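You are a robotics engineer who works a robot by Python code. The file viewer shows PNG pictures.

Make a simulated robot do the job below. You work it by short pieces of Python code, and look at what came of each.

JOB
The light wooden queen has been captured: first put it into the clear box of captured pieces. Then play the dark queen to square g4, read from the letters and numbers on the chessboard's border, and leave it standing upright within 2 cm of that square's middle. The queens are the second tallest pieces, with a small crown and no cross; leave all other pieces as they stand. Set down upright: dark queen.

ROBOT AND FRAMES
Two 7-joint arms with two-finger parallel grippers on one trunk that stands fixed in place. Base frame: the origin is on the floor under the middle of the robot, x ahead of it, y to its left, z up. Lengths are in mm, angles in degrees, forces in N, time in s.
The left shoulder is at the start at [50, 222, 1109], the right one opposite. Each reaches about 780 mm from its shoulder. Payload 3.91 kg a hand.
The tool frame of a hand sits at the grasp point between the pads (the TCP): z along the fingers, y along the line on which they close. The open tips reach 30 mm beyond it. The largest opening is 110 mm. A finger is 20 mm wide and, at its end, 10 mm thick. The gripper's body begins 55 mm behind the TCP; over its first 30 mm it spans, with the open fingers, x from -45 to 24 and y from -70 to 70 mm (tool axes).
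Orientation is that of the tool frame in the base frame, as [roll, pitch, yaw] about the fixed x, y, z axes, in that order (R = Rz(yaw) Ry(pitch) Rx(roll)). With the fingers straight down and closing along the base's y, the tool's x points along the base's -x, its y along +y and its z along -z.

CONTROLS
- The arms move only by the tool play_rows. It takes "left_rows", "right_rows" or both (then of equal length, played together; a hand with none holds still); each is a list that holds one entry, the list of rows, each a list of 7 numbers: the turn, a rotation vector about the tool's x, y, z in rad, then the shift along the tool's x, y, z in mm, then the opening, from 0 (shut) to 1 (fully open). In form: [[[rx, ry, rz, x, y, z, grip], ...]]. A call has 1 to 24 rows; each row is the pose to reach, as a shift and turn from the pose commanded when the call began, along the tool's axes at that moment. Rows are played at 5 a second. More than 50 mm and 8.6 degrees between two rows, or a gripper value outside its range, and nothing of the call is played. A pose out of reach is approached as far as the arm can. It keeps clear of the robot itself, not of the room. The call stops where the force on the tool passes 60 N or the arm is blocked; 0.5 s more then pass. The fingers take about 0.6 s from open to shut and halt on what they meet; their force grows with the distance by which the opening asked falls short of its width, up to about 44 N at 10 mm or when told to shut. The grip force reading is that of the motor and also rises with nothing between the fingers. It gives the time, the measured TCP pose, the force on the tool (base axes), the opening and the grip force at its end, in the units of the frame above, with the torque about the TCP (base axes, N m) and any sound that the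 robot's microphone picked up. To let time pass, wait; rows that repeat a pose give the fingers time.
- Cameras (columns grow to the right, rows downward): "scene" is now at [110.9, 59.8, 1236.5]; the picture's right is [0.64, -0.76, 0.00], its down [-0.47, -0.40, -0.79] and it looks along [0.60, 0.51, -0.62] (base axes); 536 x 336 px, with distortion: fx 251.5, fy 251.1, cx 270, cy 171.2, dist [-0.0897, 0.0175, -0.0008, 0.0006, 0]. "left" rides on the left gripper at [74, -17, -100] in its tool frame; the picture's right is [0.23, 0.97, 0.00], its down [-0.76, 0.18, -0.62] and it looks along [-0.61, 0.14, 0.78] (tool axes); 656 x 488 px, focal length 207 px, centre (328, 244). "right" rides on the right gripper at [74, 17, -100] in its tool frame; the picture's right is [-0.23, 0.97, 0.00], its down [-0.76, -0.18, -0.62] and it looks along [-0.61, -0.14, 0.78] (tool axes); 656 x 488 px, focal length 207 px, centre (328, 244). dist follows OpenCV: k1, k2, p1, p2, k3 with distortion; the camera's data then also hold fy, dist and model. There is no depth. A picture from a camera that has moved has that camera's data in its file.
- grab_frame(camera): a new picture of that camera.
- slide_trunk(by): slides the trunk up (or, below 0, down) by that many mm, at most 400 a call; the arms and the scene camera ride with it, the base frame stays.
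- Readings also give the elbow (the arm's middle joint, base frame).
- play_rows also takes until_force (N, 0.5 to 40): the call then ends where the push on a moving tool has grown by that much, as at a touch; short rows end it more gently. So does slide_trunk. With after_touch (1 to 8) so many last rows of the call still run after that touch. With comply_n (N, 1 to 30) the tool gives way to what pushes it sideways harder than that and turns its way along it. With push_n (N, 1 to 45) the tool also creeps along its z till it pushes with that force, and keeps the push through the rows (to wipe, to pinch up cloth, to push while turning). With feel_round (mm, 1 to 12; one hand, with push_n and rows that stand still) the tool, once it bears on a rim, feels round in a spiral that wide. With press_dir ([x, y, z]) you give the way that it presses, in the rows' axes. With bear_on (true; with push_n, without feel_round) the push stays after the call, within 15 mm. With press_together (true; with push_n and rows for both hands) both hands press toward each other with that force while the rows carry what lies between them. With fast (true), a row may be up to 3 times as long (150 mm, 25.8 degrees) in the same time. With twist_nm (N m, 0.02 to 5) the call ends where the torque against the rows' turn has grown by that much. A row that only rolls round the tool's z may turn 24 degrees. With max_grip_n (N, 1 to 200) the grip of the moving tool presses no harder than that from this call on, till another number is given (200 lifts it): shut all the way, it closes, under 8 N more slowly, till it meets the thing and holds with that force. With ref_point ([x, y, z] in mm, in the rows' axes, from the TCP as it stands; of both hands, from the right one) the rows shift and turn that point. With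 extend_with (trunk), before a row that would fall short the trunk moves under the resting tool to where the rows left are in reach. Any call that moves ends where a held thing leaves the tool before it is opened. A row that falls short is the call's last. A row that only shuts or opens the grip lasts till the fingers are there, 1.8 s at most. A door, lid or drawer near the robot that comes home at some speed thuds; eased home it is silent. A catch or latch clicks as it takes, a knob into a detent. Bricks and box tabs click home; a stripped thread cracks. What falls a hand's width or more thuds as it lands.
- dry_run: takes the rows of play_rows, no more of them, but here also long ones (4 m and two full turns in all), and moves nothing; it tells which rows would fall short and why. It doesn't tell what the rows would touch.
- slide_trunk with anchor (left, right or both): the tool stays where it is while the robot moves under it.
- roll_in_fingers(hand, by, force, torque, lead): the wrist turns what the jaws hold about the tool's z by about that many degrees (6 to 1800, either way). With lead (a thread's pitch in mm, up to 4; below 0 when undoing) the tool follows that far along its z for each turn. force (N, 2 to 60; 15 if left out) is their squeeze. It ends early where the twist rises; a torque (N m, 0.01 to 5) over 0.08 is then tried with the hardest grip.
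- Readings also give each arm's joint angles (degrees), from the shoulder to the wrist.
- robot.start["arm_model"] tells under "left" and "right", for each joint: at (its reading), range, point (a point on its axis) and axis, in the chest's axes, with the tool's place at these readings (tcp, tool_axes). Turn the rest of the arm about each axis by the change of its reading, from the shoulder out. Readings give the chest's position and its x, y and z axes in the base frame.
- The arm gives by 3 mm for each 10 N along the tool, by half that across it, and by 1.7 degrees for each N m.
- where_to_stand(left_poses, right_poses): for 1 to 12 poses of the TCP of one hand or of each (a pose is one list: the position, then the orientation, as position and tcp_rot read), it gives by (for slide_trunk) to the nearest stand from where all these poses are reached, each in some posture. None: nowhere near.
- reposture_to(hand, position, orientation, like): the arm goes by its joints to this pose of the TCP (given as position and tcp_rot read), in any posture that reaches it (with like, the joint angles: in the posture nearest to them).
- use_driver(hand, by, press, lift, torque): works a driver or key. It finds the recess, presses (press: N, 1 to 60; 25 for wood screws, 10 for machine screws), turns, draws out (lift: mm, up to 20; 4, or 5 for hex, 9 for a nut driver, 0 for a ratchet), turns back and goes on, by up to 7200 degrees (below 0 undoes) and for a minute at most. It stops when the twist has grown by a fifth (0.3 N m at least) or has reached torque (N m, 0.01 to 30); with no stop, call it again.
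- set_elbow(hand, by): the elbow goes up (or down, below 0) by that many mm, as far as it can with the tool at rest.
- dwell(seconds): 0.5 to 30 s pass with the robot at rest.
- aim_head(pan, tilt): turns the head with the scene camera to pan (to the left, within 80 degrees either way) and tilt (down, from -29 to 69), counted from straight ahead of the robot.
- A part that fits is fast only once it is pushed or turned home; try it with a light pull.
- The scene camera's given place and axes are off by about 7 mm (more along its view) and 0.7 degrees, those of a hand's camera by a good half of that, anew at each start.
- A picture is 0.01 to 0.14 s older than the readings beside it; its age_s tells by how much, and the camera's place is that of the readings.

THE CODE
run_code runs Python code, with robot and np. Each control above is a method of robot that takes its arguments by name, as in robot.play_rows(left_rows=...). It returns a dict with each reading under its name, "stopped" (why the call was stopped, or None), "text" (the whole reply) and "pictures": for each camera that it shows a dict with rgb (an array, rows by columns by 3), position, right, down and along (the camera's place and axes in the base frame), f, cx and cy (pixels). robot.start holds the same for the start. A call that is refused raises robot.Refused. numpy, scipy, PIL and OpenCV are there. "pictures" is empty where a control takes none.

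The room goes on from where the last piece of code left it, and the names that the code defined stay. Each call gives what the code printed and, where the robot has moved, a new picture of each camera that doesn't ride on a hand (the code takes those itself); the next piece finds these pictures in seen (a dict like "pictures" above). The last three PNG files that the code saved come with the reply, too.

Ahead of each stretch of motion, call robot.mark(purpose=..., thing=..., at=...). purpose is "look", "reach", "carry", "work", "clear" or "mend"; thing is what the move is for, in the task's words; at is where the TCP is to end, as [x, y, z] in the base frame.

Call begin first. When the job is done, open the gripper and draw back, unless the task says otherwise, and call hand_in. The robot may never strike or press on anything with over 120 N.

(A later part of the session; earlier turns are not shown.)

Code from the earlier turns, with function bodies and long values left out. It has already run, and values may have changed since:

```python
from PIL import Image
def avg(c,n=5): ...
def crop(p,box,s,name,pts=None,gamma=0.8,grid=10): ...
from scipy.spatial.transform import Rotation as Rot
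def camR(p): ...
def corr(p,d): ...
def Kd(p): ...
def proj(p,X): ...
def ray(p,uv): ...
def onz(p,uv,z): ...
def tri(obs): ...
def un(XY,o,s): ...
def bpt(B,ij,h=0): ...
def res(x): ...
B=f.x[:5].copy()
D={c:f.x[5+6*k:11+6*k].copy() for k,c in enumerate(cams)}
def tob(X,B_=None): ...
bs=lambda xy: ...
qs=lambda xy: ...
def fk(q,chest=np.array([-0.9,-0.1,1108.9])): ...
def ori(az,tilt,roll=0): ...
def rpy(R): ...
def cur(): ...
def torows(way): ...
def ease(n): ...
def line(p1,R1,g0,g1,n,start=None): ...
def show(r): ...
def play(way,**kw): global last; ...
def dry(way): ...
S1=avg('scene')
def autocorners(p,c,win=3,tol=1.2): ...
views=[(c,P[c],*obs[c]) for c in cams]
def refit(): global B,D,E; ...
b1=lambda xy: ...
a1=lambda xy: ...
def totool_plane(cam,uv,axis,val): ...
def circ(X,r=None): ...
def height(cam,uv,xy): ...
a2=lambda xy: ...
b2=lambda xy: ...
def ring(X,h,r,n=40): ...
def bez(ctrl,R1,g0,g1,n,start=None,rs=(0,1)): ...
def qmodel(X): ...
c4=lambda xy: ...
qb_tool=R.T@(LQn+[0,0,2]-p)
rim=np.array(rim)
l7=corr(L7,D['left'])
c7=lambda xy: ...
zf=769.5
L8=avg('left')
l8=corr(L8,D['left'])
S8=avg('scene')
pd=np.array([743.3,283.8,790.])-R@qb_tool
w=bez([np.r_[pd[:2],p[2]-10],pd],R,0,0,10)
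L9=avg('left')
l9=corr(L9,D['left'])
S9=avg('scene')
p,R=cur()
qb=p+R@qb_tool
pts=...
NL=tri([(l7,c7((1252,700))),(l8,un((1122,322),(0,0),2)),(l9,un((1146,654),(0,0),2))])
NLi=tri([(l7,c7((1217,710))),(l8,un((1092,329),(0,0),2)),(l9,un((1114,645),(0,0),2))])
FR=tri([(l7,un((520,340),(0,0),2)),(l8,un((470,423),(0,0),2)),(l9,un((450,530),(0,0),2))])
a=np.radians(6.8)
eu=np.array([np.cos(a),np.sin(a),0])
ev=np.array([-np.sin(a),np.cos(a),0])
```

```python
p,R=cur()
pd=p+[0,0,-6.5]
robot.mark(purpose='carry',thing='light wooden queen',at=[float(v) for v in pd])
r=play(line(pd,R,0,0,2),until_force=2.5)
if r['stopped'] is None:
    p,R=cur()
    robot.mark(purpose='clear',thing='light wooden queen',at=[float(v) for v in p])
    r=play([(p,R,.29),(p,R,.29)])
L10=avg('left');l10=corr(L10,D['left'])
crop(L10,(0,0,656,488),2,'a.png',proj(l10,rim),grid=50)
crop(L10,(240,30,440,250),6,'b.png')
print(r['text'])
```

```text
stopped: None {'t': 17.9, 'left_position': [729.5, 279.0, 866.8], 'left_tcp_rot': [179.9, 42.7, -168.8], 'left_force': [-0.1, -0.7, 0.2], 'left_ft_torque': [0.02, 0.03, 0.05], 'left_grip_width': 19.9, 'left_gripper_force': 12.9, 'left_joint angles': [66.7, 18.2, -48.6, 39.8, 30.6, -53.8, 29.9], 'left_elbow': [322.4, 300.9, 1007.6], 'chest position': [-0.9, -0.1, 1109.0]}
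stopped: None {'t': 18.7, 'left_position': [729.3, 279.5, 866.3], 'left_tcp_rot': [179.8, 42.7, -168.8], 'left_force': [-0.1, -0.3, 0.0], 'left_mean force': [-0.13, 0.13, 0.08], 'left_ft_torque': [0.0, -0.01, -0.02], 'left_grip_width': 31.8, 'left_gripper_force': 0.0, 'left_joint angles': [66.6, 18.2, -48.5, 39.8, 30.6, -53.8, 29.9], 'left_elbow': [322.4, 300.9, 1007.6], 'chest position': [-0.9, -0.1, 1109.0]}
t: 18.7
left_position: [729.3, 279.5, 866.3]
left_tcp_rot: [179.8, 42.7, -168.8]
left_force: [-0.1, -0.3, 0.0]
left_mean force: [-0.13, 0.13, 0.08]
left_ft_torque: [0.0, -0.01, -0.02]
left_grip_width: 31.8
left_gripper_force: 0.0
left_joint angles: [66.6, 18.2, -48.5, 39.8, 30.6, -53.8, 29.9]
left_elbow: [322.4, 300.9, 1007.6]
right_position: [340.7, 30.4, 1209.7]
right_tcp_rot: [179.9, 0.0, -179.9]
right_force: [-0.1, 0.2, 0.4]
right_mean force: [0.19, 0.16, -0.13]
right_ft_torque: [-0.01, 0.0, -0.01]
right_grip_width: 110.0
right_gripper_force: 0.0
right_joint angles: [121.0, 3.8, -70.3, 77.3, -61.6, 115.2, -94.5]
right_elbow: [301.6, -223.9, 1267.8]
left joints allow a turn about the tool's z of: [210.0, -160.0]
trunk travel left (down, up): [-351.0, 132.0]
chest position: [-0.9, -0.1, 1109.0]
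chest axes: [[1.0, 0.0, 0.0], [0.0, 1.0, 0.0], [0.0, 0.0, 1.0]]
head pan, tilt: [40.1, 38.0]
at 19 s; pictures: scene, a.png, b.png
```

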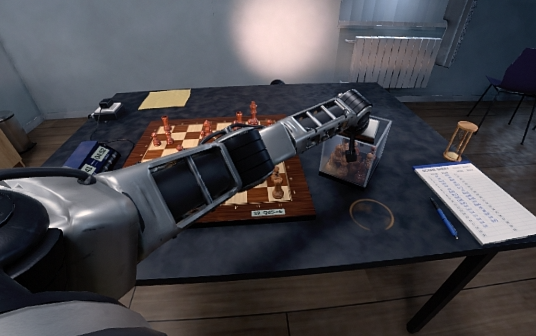

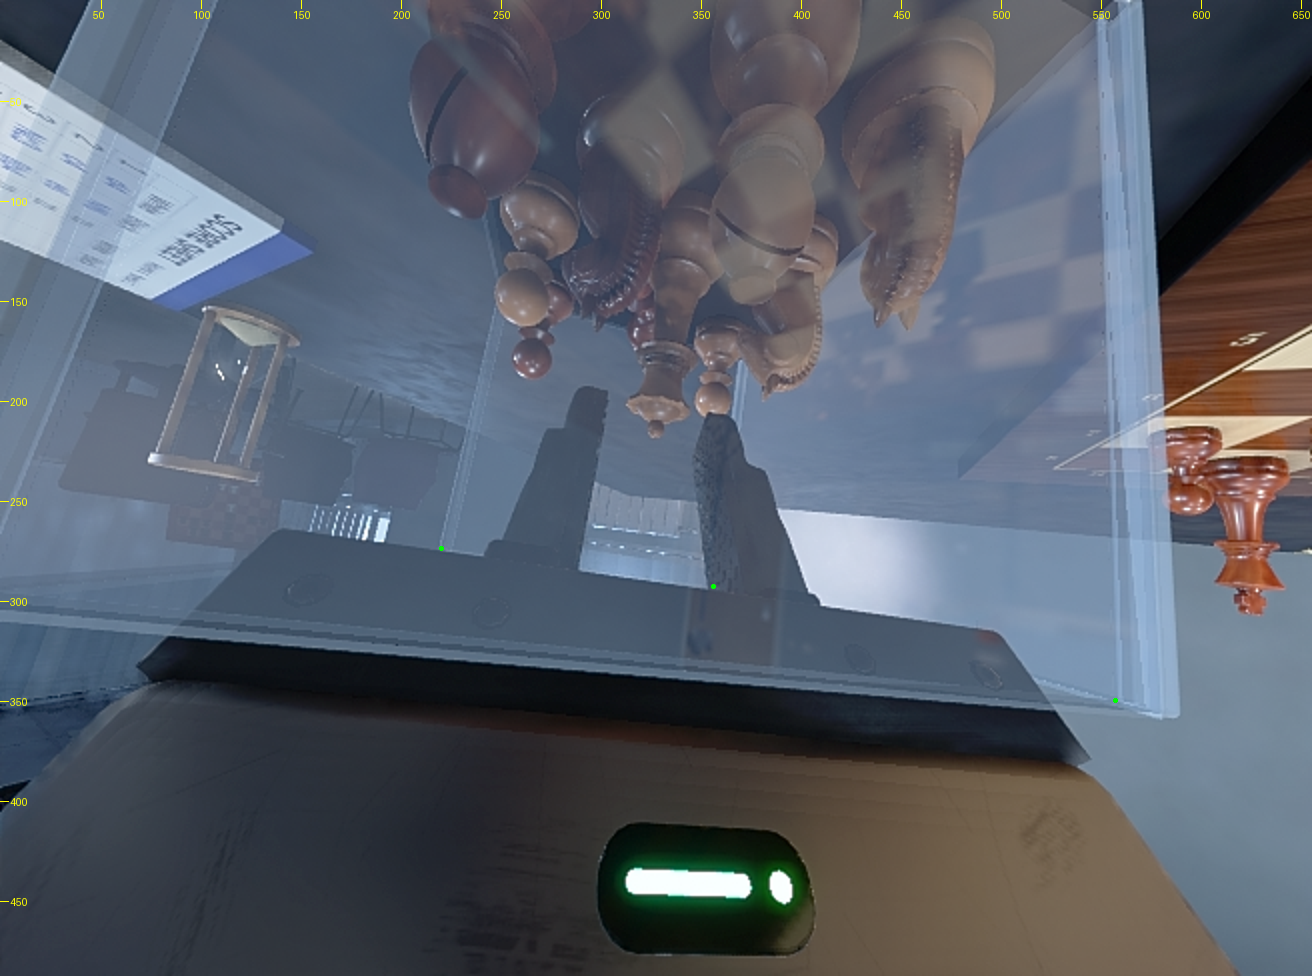

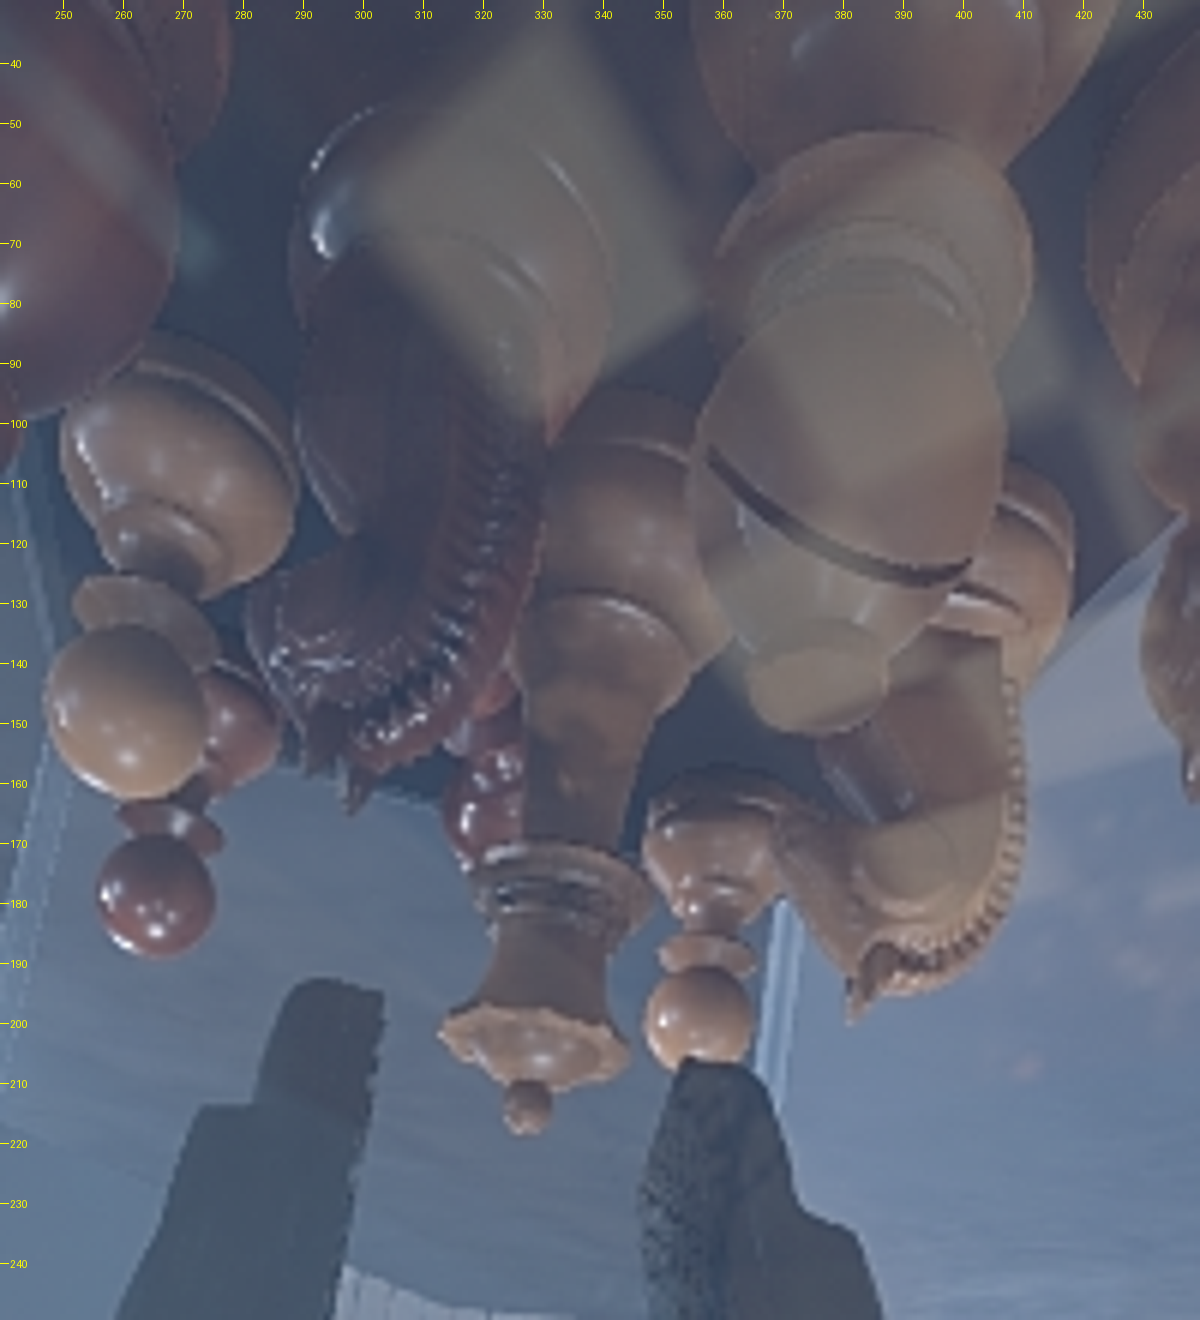

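```python
p,R=cur()
DQ=np.array([401.3,652.2,B[2]])
Rq=ori(56,20); gq=np.array([0,0,14.5])
pq=DQ+[0,0,60]-Rq@gq
preq=pq-65*Rq[:,2]
up=p+[-4,0,85]
w0=line(up,R,.29,.29,4)
w=bez([up+[-30,35,50],preq+[60,-110,90],preq+[-10,-15,50],preq],Rq,.29,.42,17,start=(up,R),rs=(0,.85))
for a,b,g in w: print(a)
dry(w0+w+[(pq,Rq,.42)])
G4=bpt(B,(6.5,3.5))[0];R4=ori(40,20);p4=G4+[0,0,60]-R4@gq;print(G4,p4)
dry([w0[-1],w[8],w[-1],(pq,Rq,.42),(pq+[0,0,110],Rq,.42),(p4+[0,0,110],R4,.42),(p4,R4,.42)])
```

```text
[715.06 290.03 961.28]
[699.57 304.57 968.98]
[680.31 322.13 974.93]
[658.1  342.15 979.39]
[633.62 364.2  982.51]
[607.47 387.85 984.35]
[580.23 412.73 984.92]
[552.47 438.44 984.23]
[524.74 464.59 982.26]
[497.63 490.78 978.97]
[471.71 516.62 974.29]
[447.59 541.65 968.11]
[425.97 565.43 960.26]
[407.66 587.37 950.45]
[393.81 606.65 938.23]
[386.19 621.61 923.26]
[386.1  629.66 907.53]
every row is in reach
[572.21 518.42 772.83] [568.42 515.23 846.45]
every row is in reach
at 19 s; pictures: scene
```

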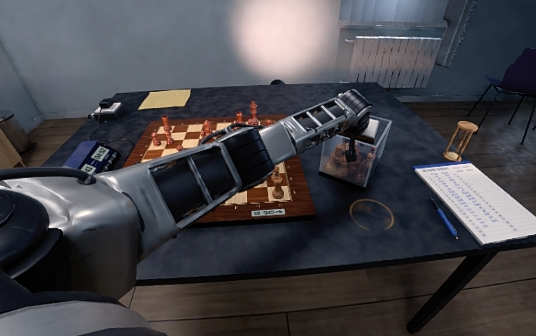

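```python
robot.mark(purpose='clear',thing='light wooden queen',at=[float(v) for v in up])
r=play(w0)
if r['stopped'] is None:
    robot.mark(purpose='reach',thing='dark queen',at=[float(v) for v in pq])
    r=play(w)
L11=avg('left');S11=avg('scene')
views.append(('left',L11,*autocorners(L11,'left',tol=1.5)))
V=refit();S=V[0];l11=V[-1]
crop(L11,(0,0,656,488),2,'a.png',grid=50)
crop(L11,(260,90,400,250),7,'b.png',proj(l11,qmodel(np.r_[DQ[:2],B[2]])))
crop(S11,(100,50,410,230),5,'c.png')
```

```text
stopped: None {'t': 20.0, 'left_position': [725.7, 281.4, 951.5], 'left_tcp_rot': [179.8, 42.6, -168.8], 'left_force': [0.1, 0.8, 0.3], 'left_ft_torque': [0.0, 0.0, 0.01], 'left_grip_width': 31.8, 'left_gripper_force': 0.1, 'left_joint angles': [73.2, 21.9, -49.8, 47.8, 34.7, -64.8, 30.0], 'left_elbow': [322.1, 319.4, 1041.6], 'chest position': [-0.8, 0.0, 1109.0]}
stopped: None {'t': 23.8, 'left_position': [385.2, 627.1, 905.2], 'left_tcp_rot': [-179.4, 20.0, -123.9], 'left_force': [0.8, -0.3, -0.6], 'left_ft_torque': [0.01, 0.02, -0.01], 'left_grip_width': 46.8, 'left_gripper_force': 0.1, 'left_joint angles': [26.4, 91.5, -32.8, 83.9, 76.4, -70.6, 52.5], 'left_elbow': [66.6, 519.7, 1113.8], 'chest position': [-0.9, -0.2, 1109.0]}
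17 corners, offset [ 0.24 -0.41] [0.35 0.17]
[493.83 634.96 772.08 -44.95  55.14] {'scene': array([-1.84,  3.36, 10.38, -0.43, -0.29,  0.2 ]), 'left': array([ 1.02, -2.09,  4.81, -0.2 ,  0.05,  0.25]), 'right': array([-6.54, -0.15, -2.17,  0.14, -0.05, -0.11])} 0.5548788396489596 [0.65 0.83 1.08 0.08 0.1 ]
at 24 s; pictures: scene, a.png, b.png, c.png
```

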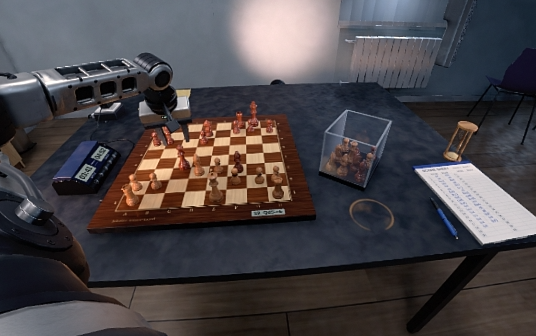

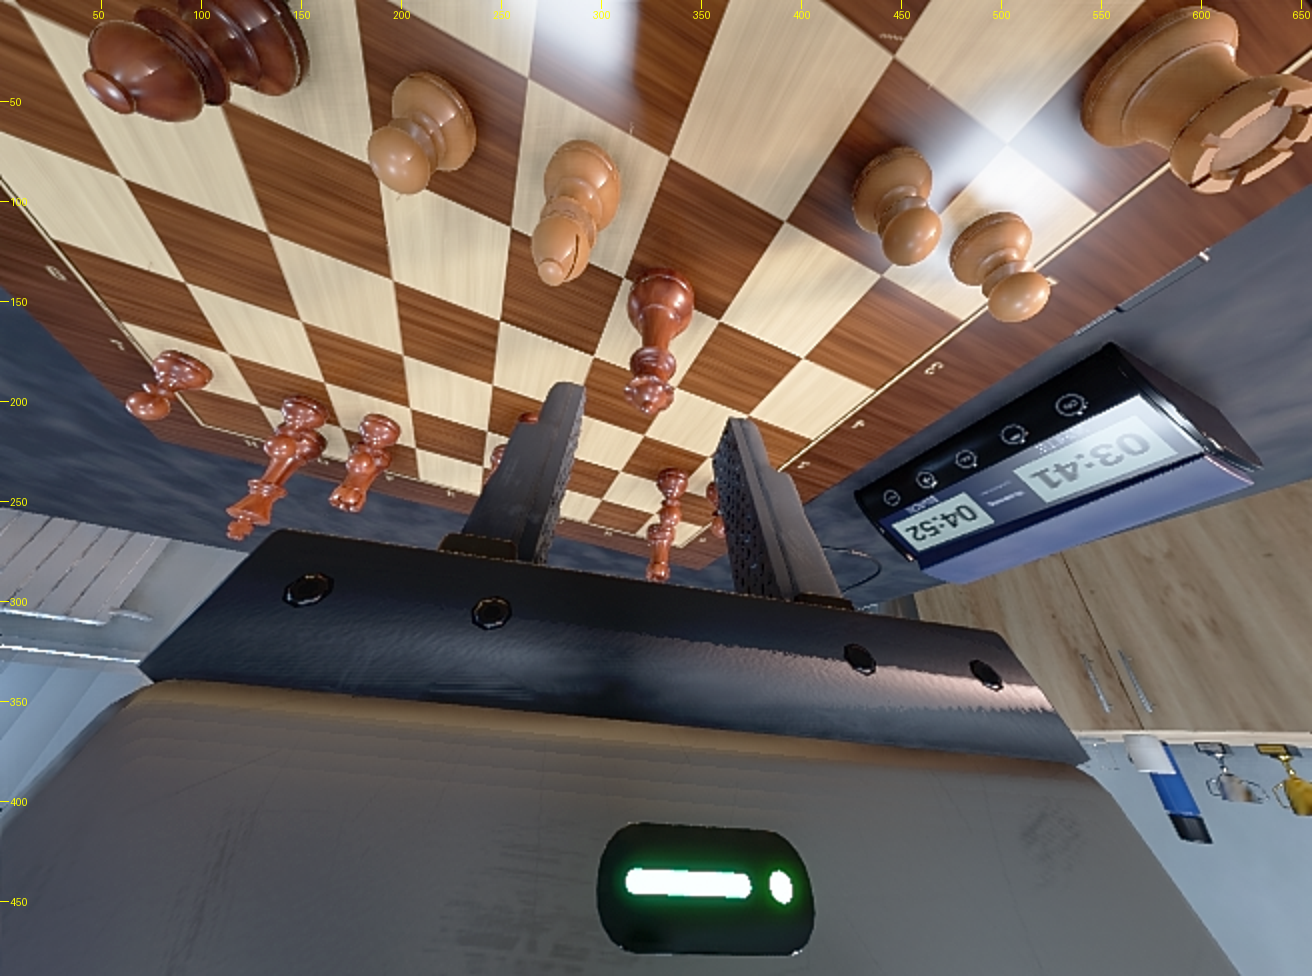

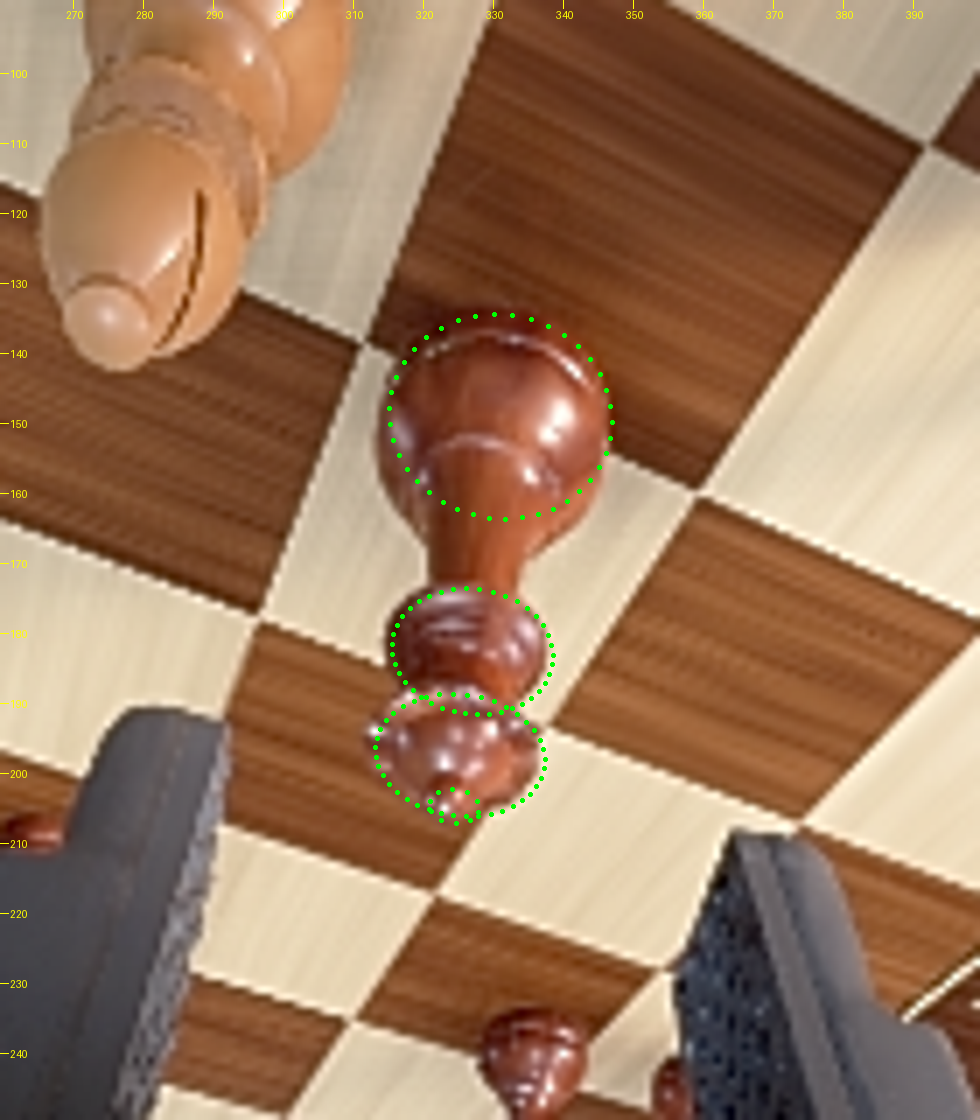

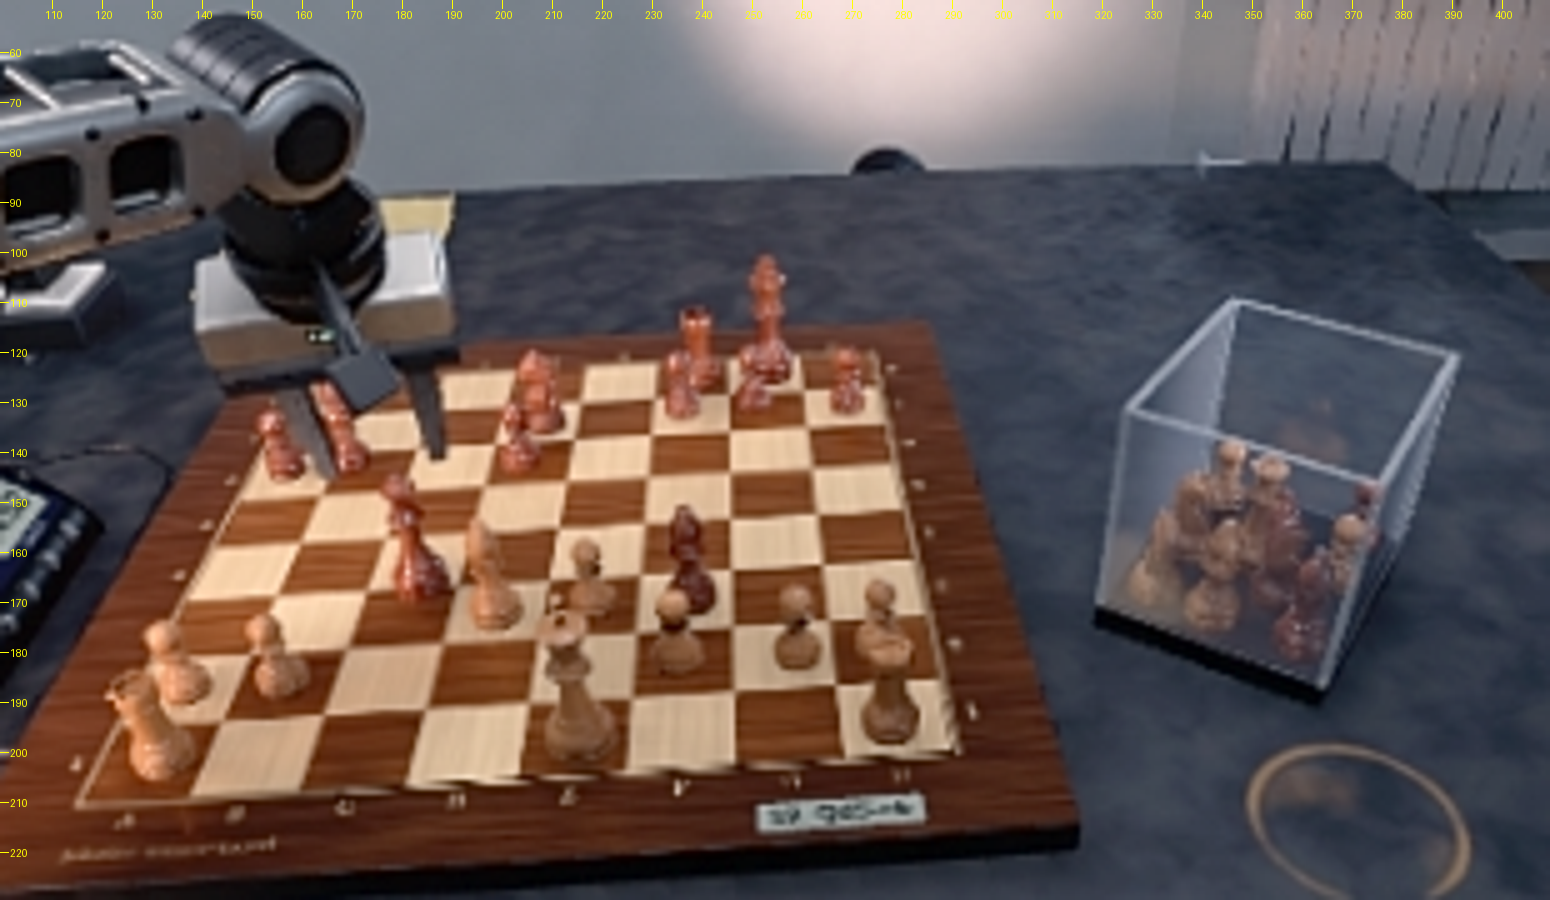

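```python
DQ=np.array([401.2,651.8,B[2]])
pq=DQ+[0,0,60]-Rq@gq
robot.mark(purpose='reach',thing='dark queen',at=[float(v) for v in pq])
r=play(line(pq,Rq,.42,.36,5))
L12=avg('left',3);l12=corr(L12,D['left'])
crop(L12,(250,110,410,290),6,'b.png',proj(l12,qmodel(DQ)))
p,R=cur();print(R.T@(DQ+[0,0,60]-p))
```

```text
stopped: None {'t': 25.2, 'left_position': [398.3, 646.8, 844.8], 'left_tcp_rot': [-180.0, 20.1, -123.6], 'left_force': [0.1, -0.5, 0.6], 'left_ft_torque': [0.01, -0.01, 0.02], 'left_grip_width': 40.9, 'left_gripper_force': 0.1, 'left_joint angles': [26.3, 81.9, -33.5, 73.8, 69.7, -67.4, 48.8], 'left_elbow': [89.7, 513.3, 1068.1], 'chest position': [-1.0, -0.2, 1109.0]}
[-1.05  0.35 13.93]
at 25 s; pictures: scene, b.png
```

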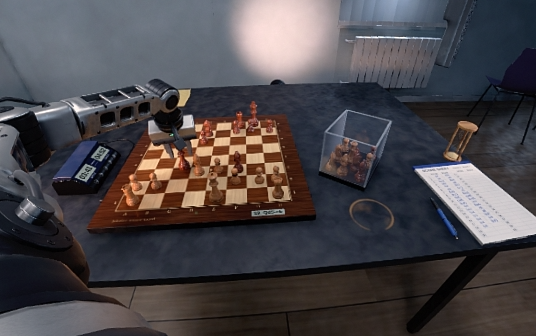

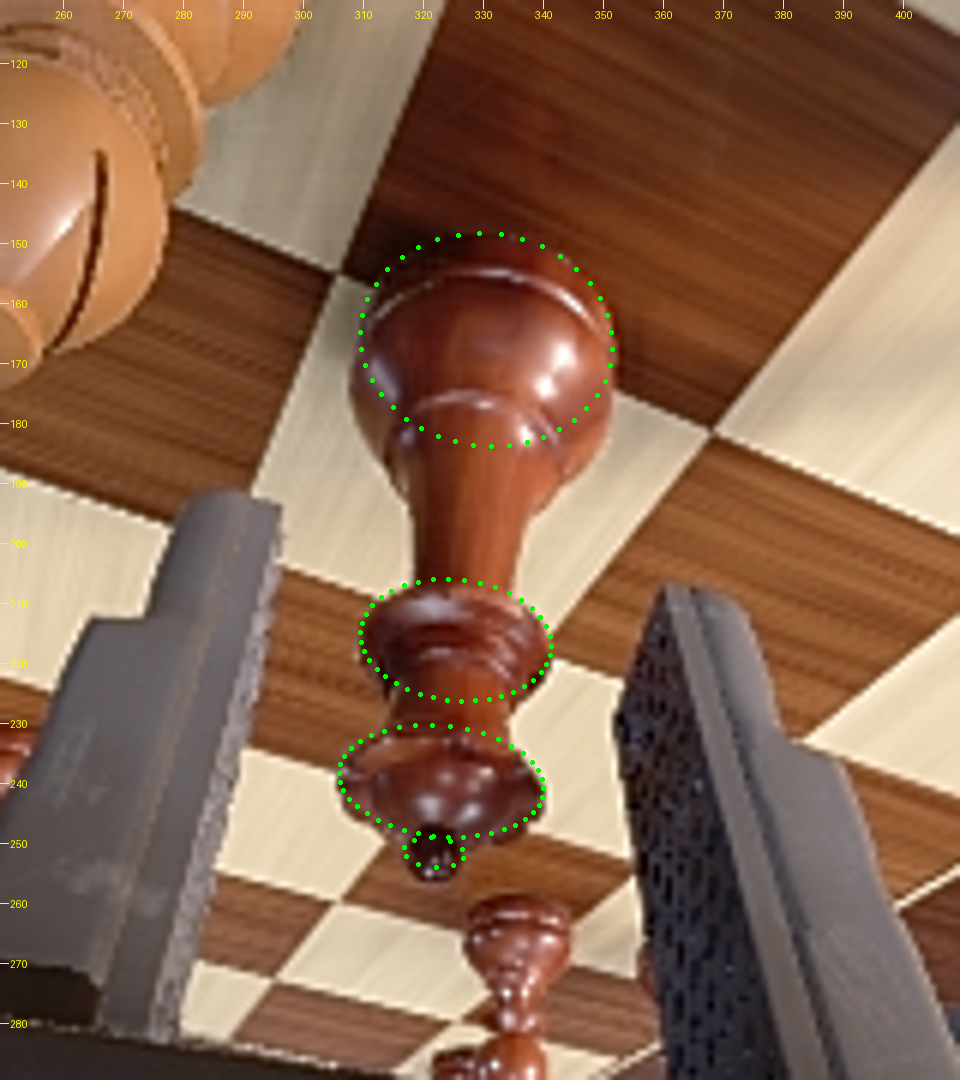

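```python
p,R=cur()
r=play([(p,R,0)],max_grip_n=15)
L13=avg('left',3);l13=corr(L13,D['left'])
crop(L13,(250,110,410,290),6,'b.png',proj(l13,qmodel(DQ)))
p,R=cur(); db_tool=R.T@(DQ-p)
G4=bpt(B,(6.5,3.5))[0]
R4=Rot.from_euler('z',-18,degrees=True).as_matrix()@R
p4=G4-R4@db_tool; print(G4,p4)
w=bez([p+[0,0,125],p+[10,5,150],p4+[-10,15,150],p4+[0,0,115],p4+[0,0,14]],R4,0,0,16,rs=(.2,.8))
others={'Bd3':(3.5,2.5),'Pe3':(4.5,2.6),'Bf3':(5.5,2.5),'Pg2':(6.5,1.5),'Pd6':(3.5,5.5)}
for a,b,g in w:
    q=a+b@db_tool; print(q-[0,0,B[2]],{k:int(np.linalg.norm((bpt(B,v)[0]-q)[:2])) for k,v in others.items()})
dry(w+[(p4,R4,0)])
```

```text
stopped: None {'t': 27.0, 'left_position': [398.1, 647.2, 844.4], 'left_tcp_rot': [-180.0, 20.1, -123.6], 'left_force': [-0.7, -0.1, 0.4], 'left_mean force': [0.14, 0.11, -0.15], 'left_ft_torque': [0.03, 0.05, 0.01], 'left_grip_width': 20.3, 'left_gripper_force': 12.6, 'left_joint angles': [26.2, 81.9, -33.5, 73.7, 69.8, -67.3, 48.7], 'left_elbow': [89.7, 513.3, 1068.1], 'chest position': [-0.9, -0.1, 1109.0]}
[571.91 518.07 772.08] [567.54 514.65 844.4 ]
[401.27 651.81  14.21] {'Bd3': 57, 'Pe3': 107, 'Bf3': 162, 'Pg2': 231, 'Pd6': 145}
[401.74 651.74  32.36] {'Bd3': 57, 'Pe3': 107, 'Bf3': 162, 'Pg2': 230, 'Pd6': 144}
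[403.37 651.12  53.82] {'Bd3': 56, 'Pe3': 105, 'Bf3': 161, 'Pg2': 229, 'Pd6': 143}
[407.93 648.71  77.6 ] {'Bd3': 53, 'Pe3': 101, 'Bf3': 156, 'Pg2': 225, 'Pd6': 140}
[418.61 641.97 100.98] {'Bd3': 46, 'Pe3': 90, 'Bf3': 145, 'Pg2': 215, 'Pd6': 134}
[436.68 629.35 118.71] {'Bd3': 39, 'Pe3': 71, 'Bf3': 125, 'Pg2': 197, 'Pd6': 127}
[459.06 612.68 128.46] {'Bd3': 46, 'Pe3': 51, 'Bf3': 100, 'Pg2': 176, 'Pd6': 124}
[482.77 594.27 131.68] {'Bd3': 66, 'Pe3': 41, 'Bf3': 77, 'Pg2': 154, 'Pd6': 128}
[506.25 575.4  129.58] {'Bd3': 92, 'Pe3': 49, 'Bf3': 58, 'Pg2': 135, 'Pd6': 140}
[528.34 557.11 122.24] {'Bd3': 118, 'Pe3': 69, 'Bf3': 52, 'Pg2': 122, 'Pd6': 155}
[547.43 540.77 108.97] {'Bd3': 142, 'Pe3': 90, 'Bf3': 58, 'Pg2': 114, 'Pd6': 172}
[561.13 528.55  89.7 ] {'Bd3': 160, 'Pe3': 107, 'Bf3': 68, 'Pg2': 111, 'Pd6': 186}
[568.27 521.86  67.48] {'Bd3': 169, 'Pe3': 116, 'Bf3': 74, 'Pg2': 110, 'Pd6': 194}
[571.02 519.09  46.32] {'Bd3': 173, 'Pe3': 119, 'Bf3': 77, 'Pg2': 110, 'Pd6': 197}
[571.79 518.22  28.2 ] {'Bd3': 174, 'Pe3': 120, 'Bf3': 77, 'Pg2': 110, 'Pd6': 198}
[571.91 518.07  14.  ] {'Bd3': 174, 'Pe3': 120, 'Bf3': 77, 'Pg2': 110, 'Pd6': 198}
every row is in reach
at 27 s; pictures: scene, b.png
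```

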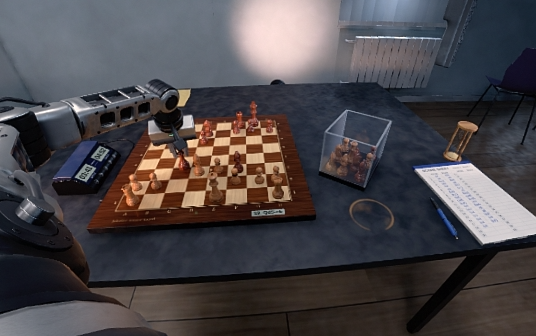

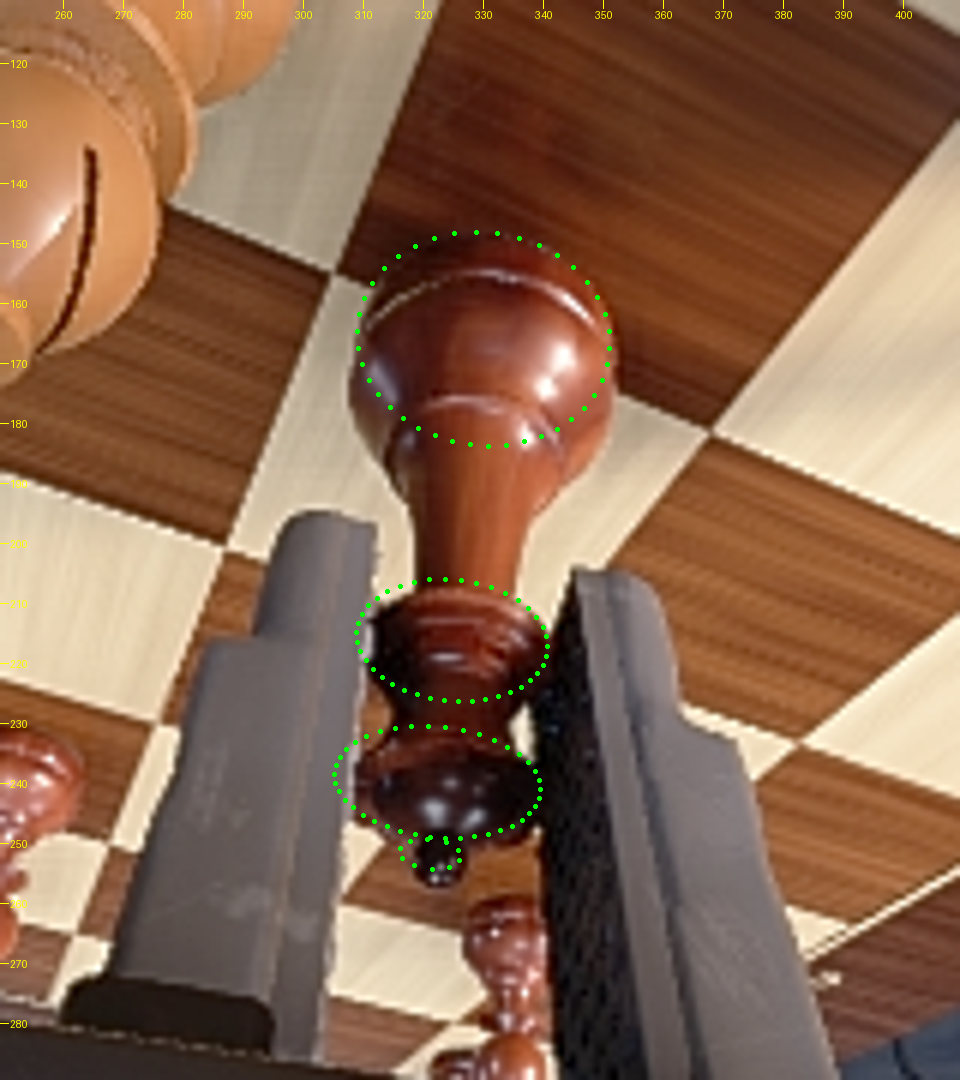

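```python
w=bez([p+[0,0,110],p+[10,5,125],p4+[-10,15,125],p4+[0,0,100],p4+[0,0,12]],R4,0,0,15,rs=(.2,.8))
robot.mark(purpose='carry',thing='dark queen',at=[float(v) for v in p4])
r=play(w)
L14=avg('left',3);l14=corr(L14,D['left']);S14=avg('scene',3)
p,R=cur();print(p+R@db_tool,tob(p+R@db_tool))
grid=bpt(B,[(i,j) for i in range(5,9) for j in range(2,6)])
crop(L14,(0,0,656,488),2,'a.png',proj(l14,grid),grid=50)
crop(L14,(250,90,410,290),6,'b.png',np.r_[proj(l14,qmodel(p+R@db_tool)),proj(l14,grid)])
crop(S14,(100,50,410,230),5,'c.png')
```

```text
stopped: None {'t': 30.5, 'left_position': [568.2, 515.5, 856.0], 'left_tcp_rot': [179.8, 19.8, -141.8], 'left_force': [0.1, -0.6, -0.6], 'left_ft_torque': [-0.03, 0.0, 0.0], 'left_grip_width': 20.3, 'left_gripper_force': 12.3, 'left_joint angles': [57.0, 48.0, -38.5, 55.5, 46.5, -80.8, 34.0], 'left_elbow': [232.1, 433.8, 1009.2], 'chest position': [-0.9, -0.1, 1109.4]}
[572.13 518.86 783.65] [[6.49 3.51]]
at 30 s; pictures: scene, a.png, b.png, c.png
```

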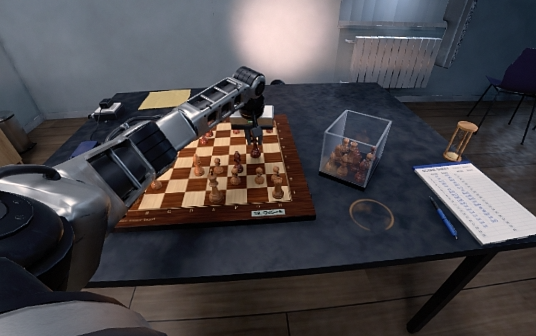

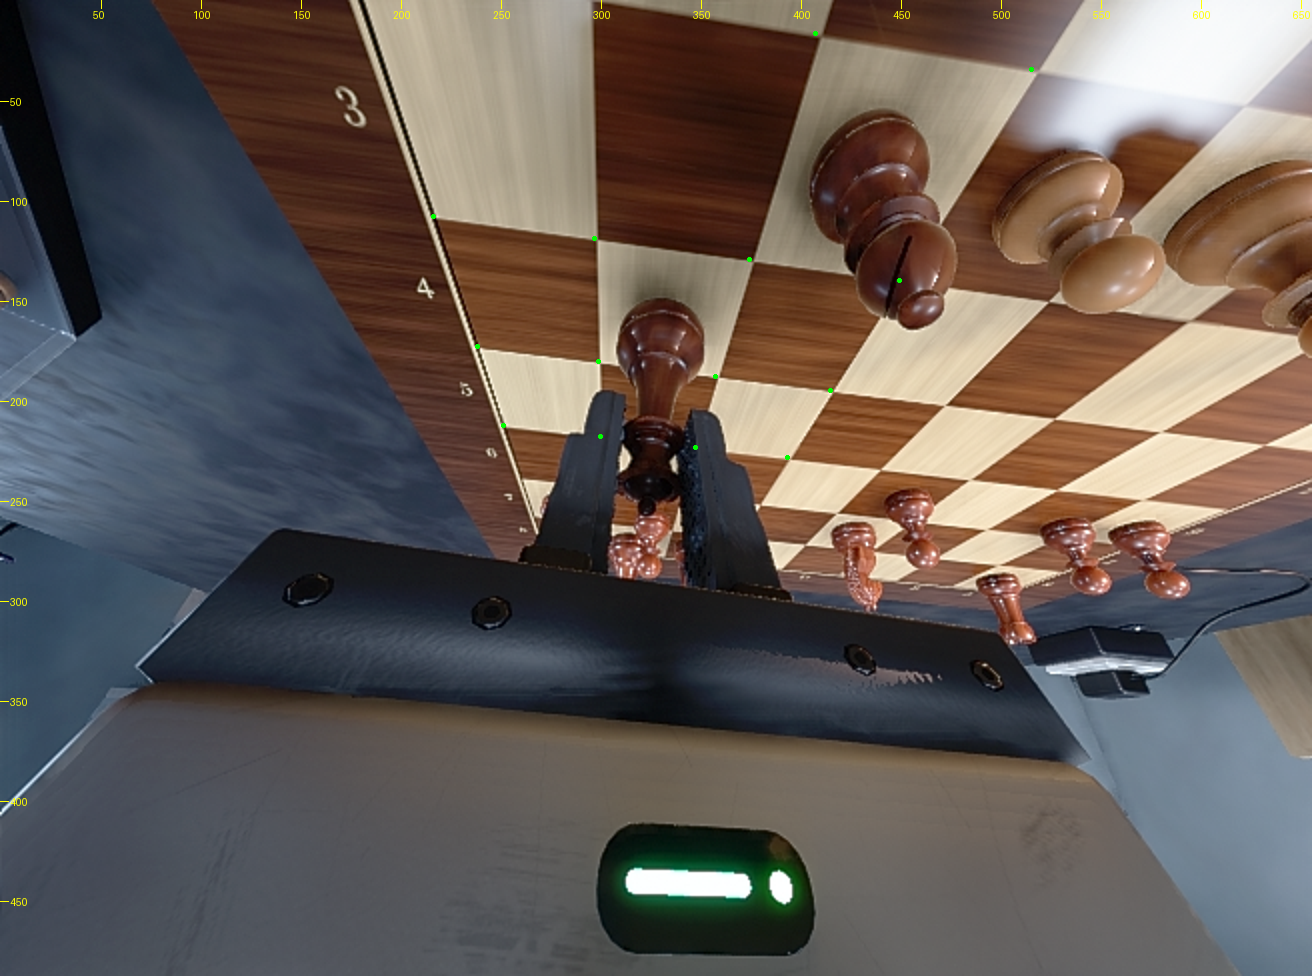

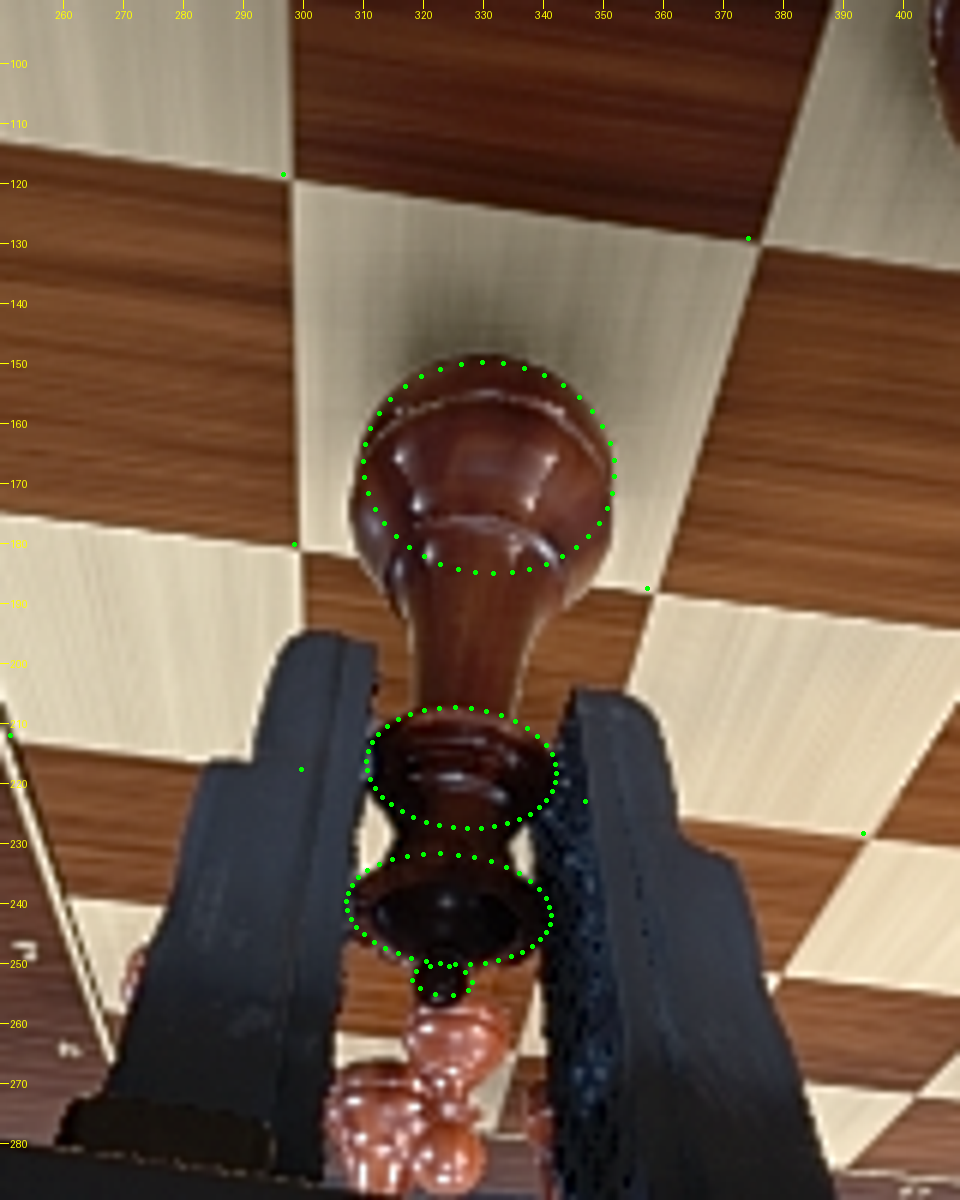

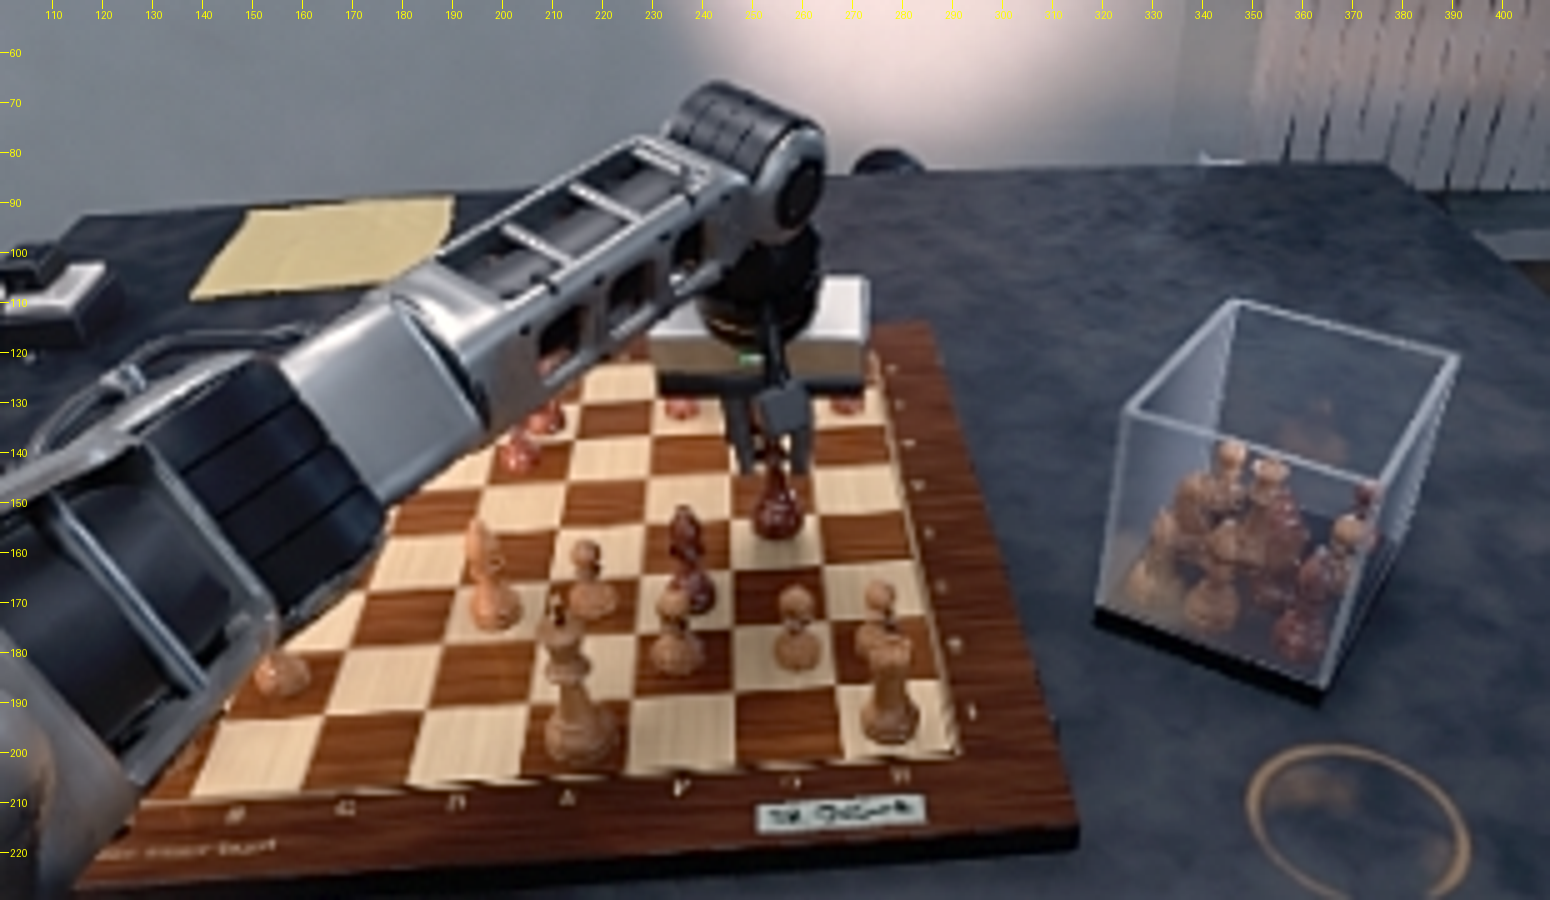

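```python
p,R=cur()
robot.mark(purpose='carry',thing='dark queen',at=[float(p[0]),float(p[1]),float(p4[2])])
r=play([(p+[0,0,-d],R,0) for d in (4,7.5,10,11.5,12.7,13.8,14.8)],until_force=2.5)
L15=avg('left',3);l15=corr(L15,D['left'])
p,R=cur();print(p+R@db_tool)
crop(L15,(250,90,410,290),6,'b.png',np.r_[proj(l15,qmodel(p+R@db_tool)),proj(l15,grid)])
```

```text
stopped: stopped in row 7 (left hand): the force on the tool changed by as much as was asked; the commanded pose now lies on the row's line, as far along as the tool got {'t': 32.5, 'left_position': [567.9, 514.4, 844.0], 'left_tcp_rot': [179.9, 19.8, -141.7], 'left_force': [0.3, -0.3, 0.9], 'left_ft_torque': [-0.01, 0.03, -0.01], 'left_grip_width': 20.3, 'left_gripper_force': 12.3, 'left_joint angles': [56.0, 47.5, -38.4, 54.5, 46.2, -79.3, 33.9], 'left_elbow': [233.9, 433.5, 1004.2], 'chest position': [-0.9, -0.1, 1109.4]}
[571.9  517.67 771.65]
at 32 s; pictures: scene, b.png
```

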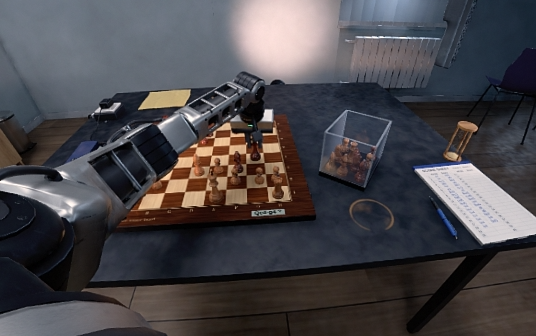

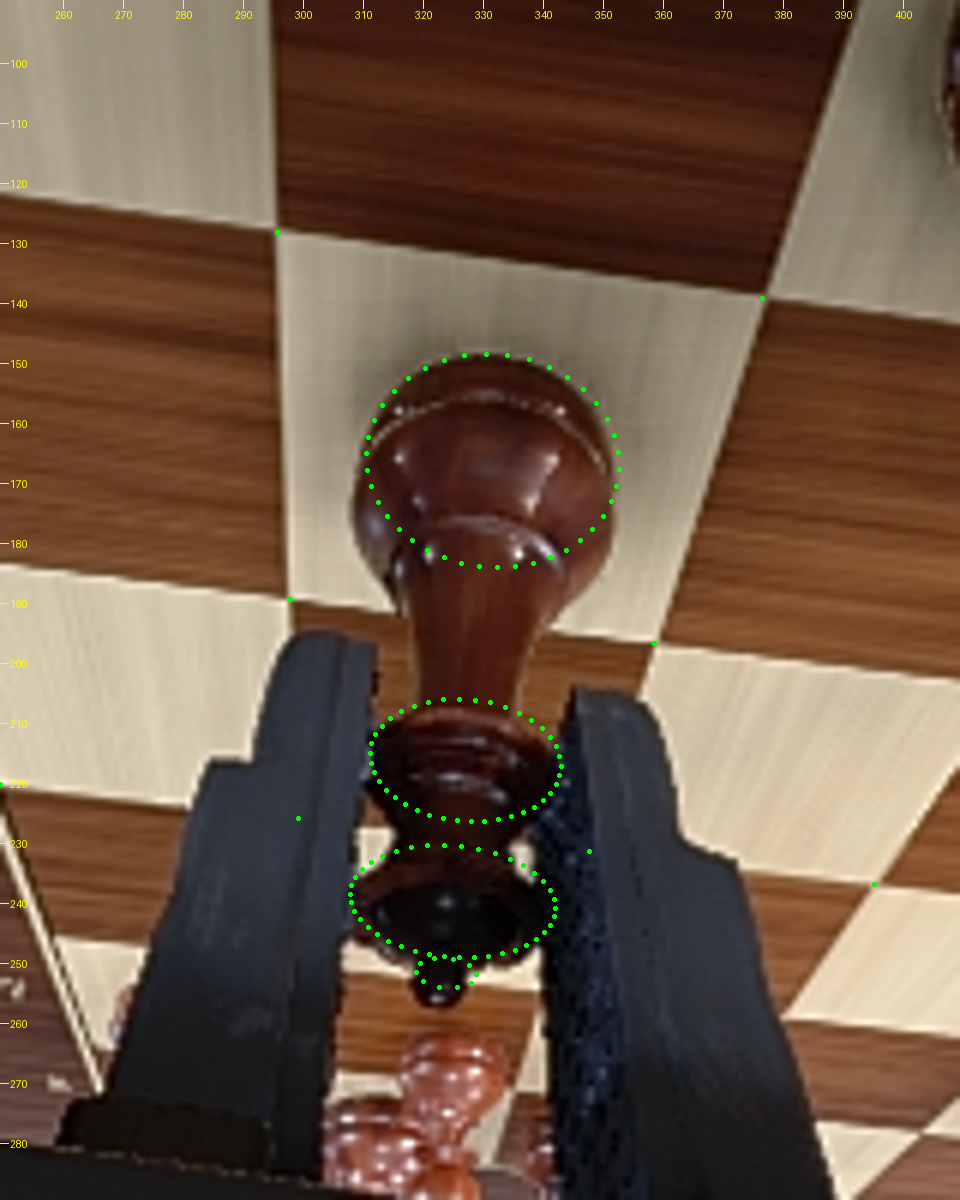

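```python
p,R=cur()
end=np.array([440.,460.,1050.])
robot.mark(purpose='clear',thing='dark queen',at=[float(v) for v in end])
w=[(p,R,.4)]+bez([p-80*R[:,2],p-130*R[:,2],end],R,.4,1,10,rs=(.35,1))
r=play(w)
L16=avg('left');S16=avg('scene',8)
views.append(('left',L16,*autocorners(L16,'left',tol=1.5)))
V=refit();l16=V[-1];G4=bpt(B,(6.5,3.5))[0]
crop(L16,(0,0,656,488),2,'a.png',proj(l16,np.r_[ring(G4,1,16.5,16),ring(G4,69,10.5,10)]),grid=50)
crop(S16,(80,80,410,235),5,'b.png')
d=np.abs(S16['rgb'].astype(float)-S1['rgb']).max(2)
Image.fromarray(np.clip(d*3,0,255).astype(np.uint8)).resize((1608,1008)).save('c.png')
```

```text
stopped: None {'t': 35.4, 'left_position': [438.3, 461.0, 1049.4], 'left_tcp_rot': [179.7, 19.8, -141.6], 'left_force': [0.2, 0.1, 0.6], 'left_ft_torque': [-0.01, -0.01, -0.02], 'left_grip_width': 110.1, 'left_gripper_force': 0.2, 'left_joint angles': [66.5, 71.4, -37.5, 99.2, 68.2, -110.3, 53.7], 'left_elbow': [156.0, 501.6, 1080.8], 'chest position': [0.4, -0.3, 1109.2]}
25 corners, offset [0.22 0.03] [0.22 0.2 ]
[493.9  634.96 772.02 -44.97  55.14] {'scene': array([-1.98,  3.41, 10.3 , -0.43, -0.27,  0.21]), 'left': array([ 0.97, -2.23,  4.83, -0.22,  0.04,  0.24]), 'right': array([-6.56, -0.2 , -2.27,  0.14, -0.06, -0.1 ])} 0.5643985733079003 [0.62 0.8  1.04 0.08 0.09]
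at 35 s; pictures: scene, a.png, b.png, c.png
```

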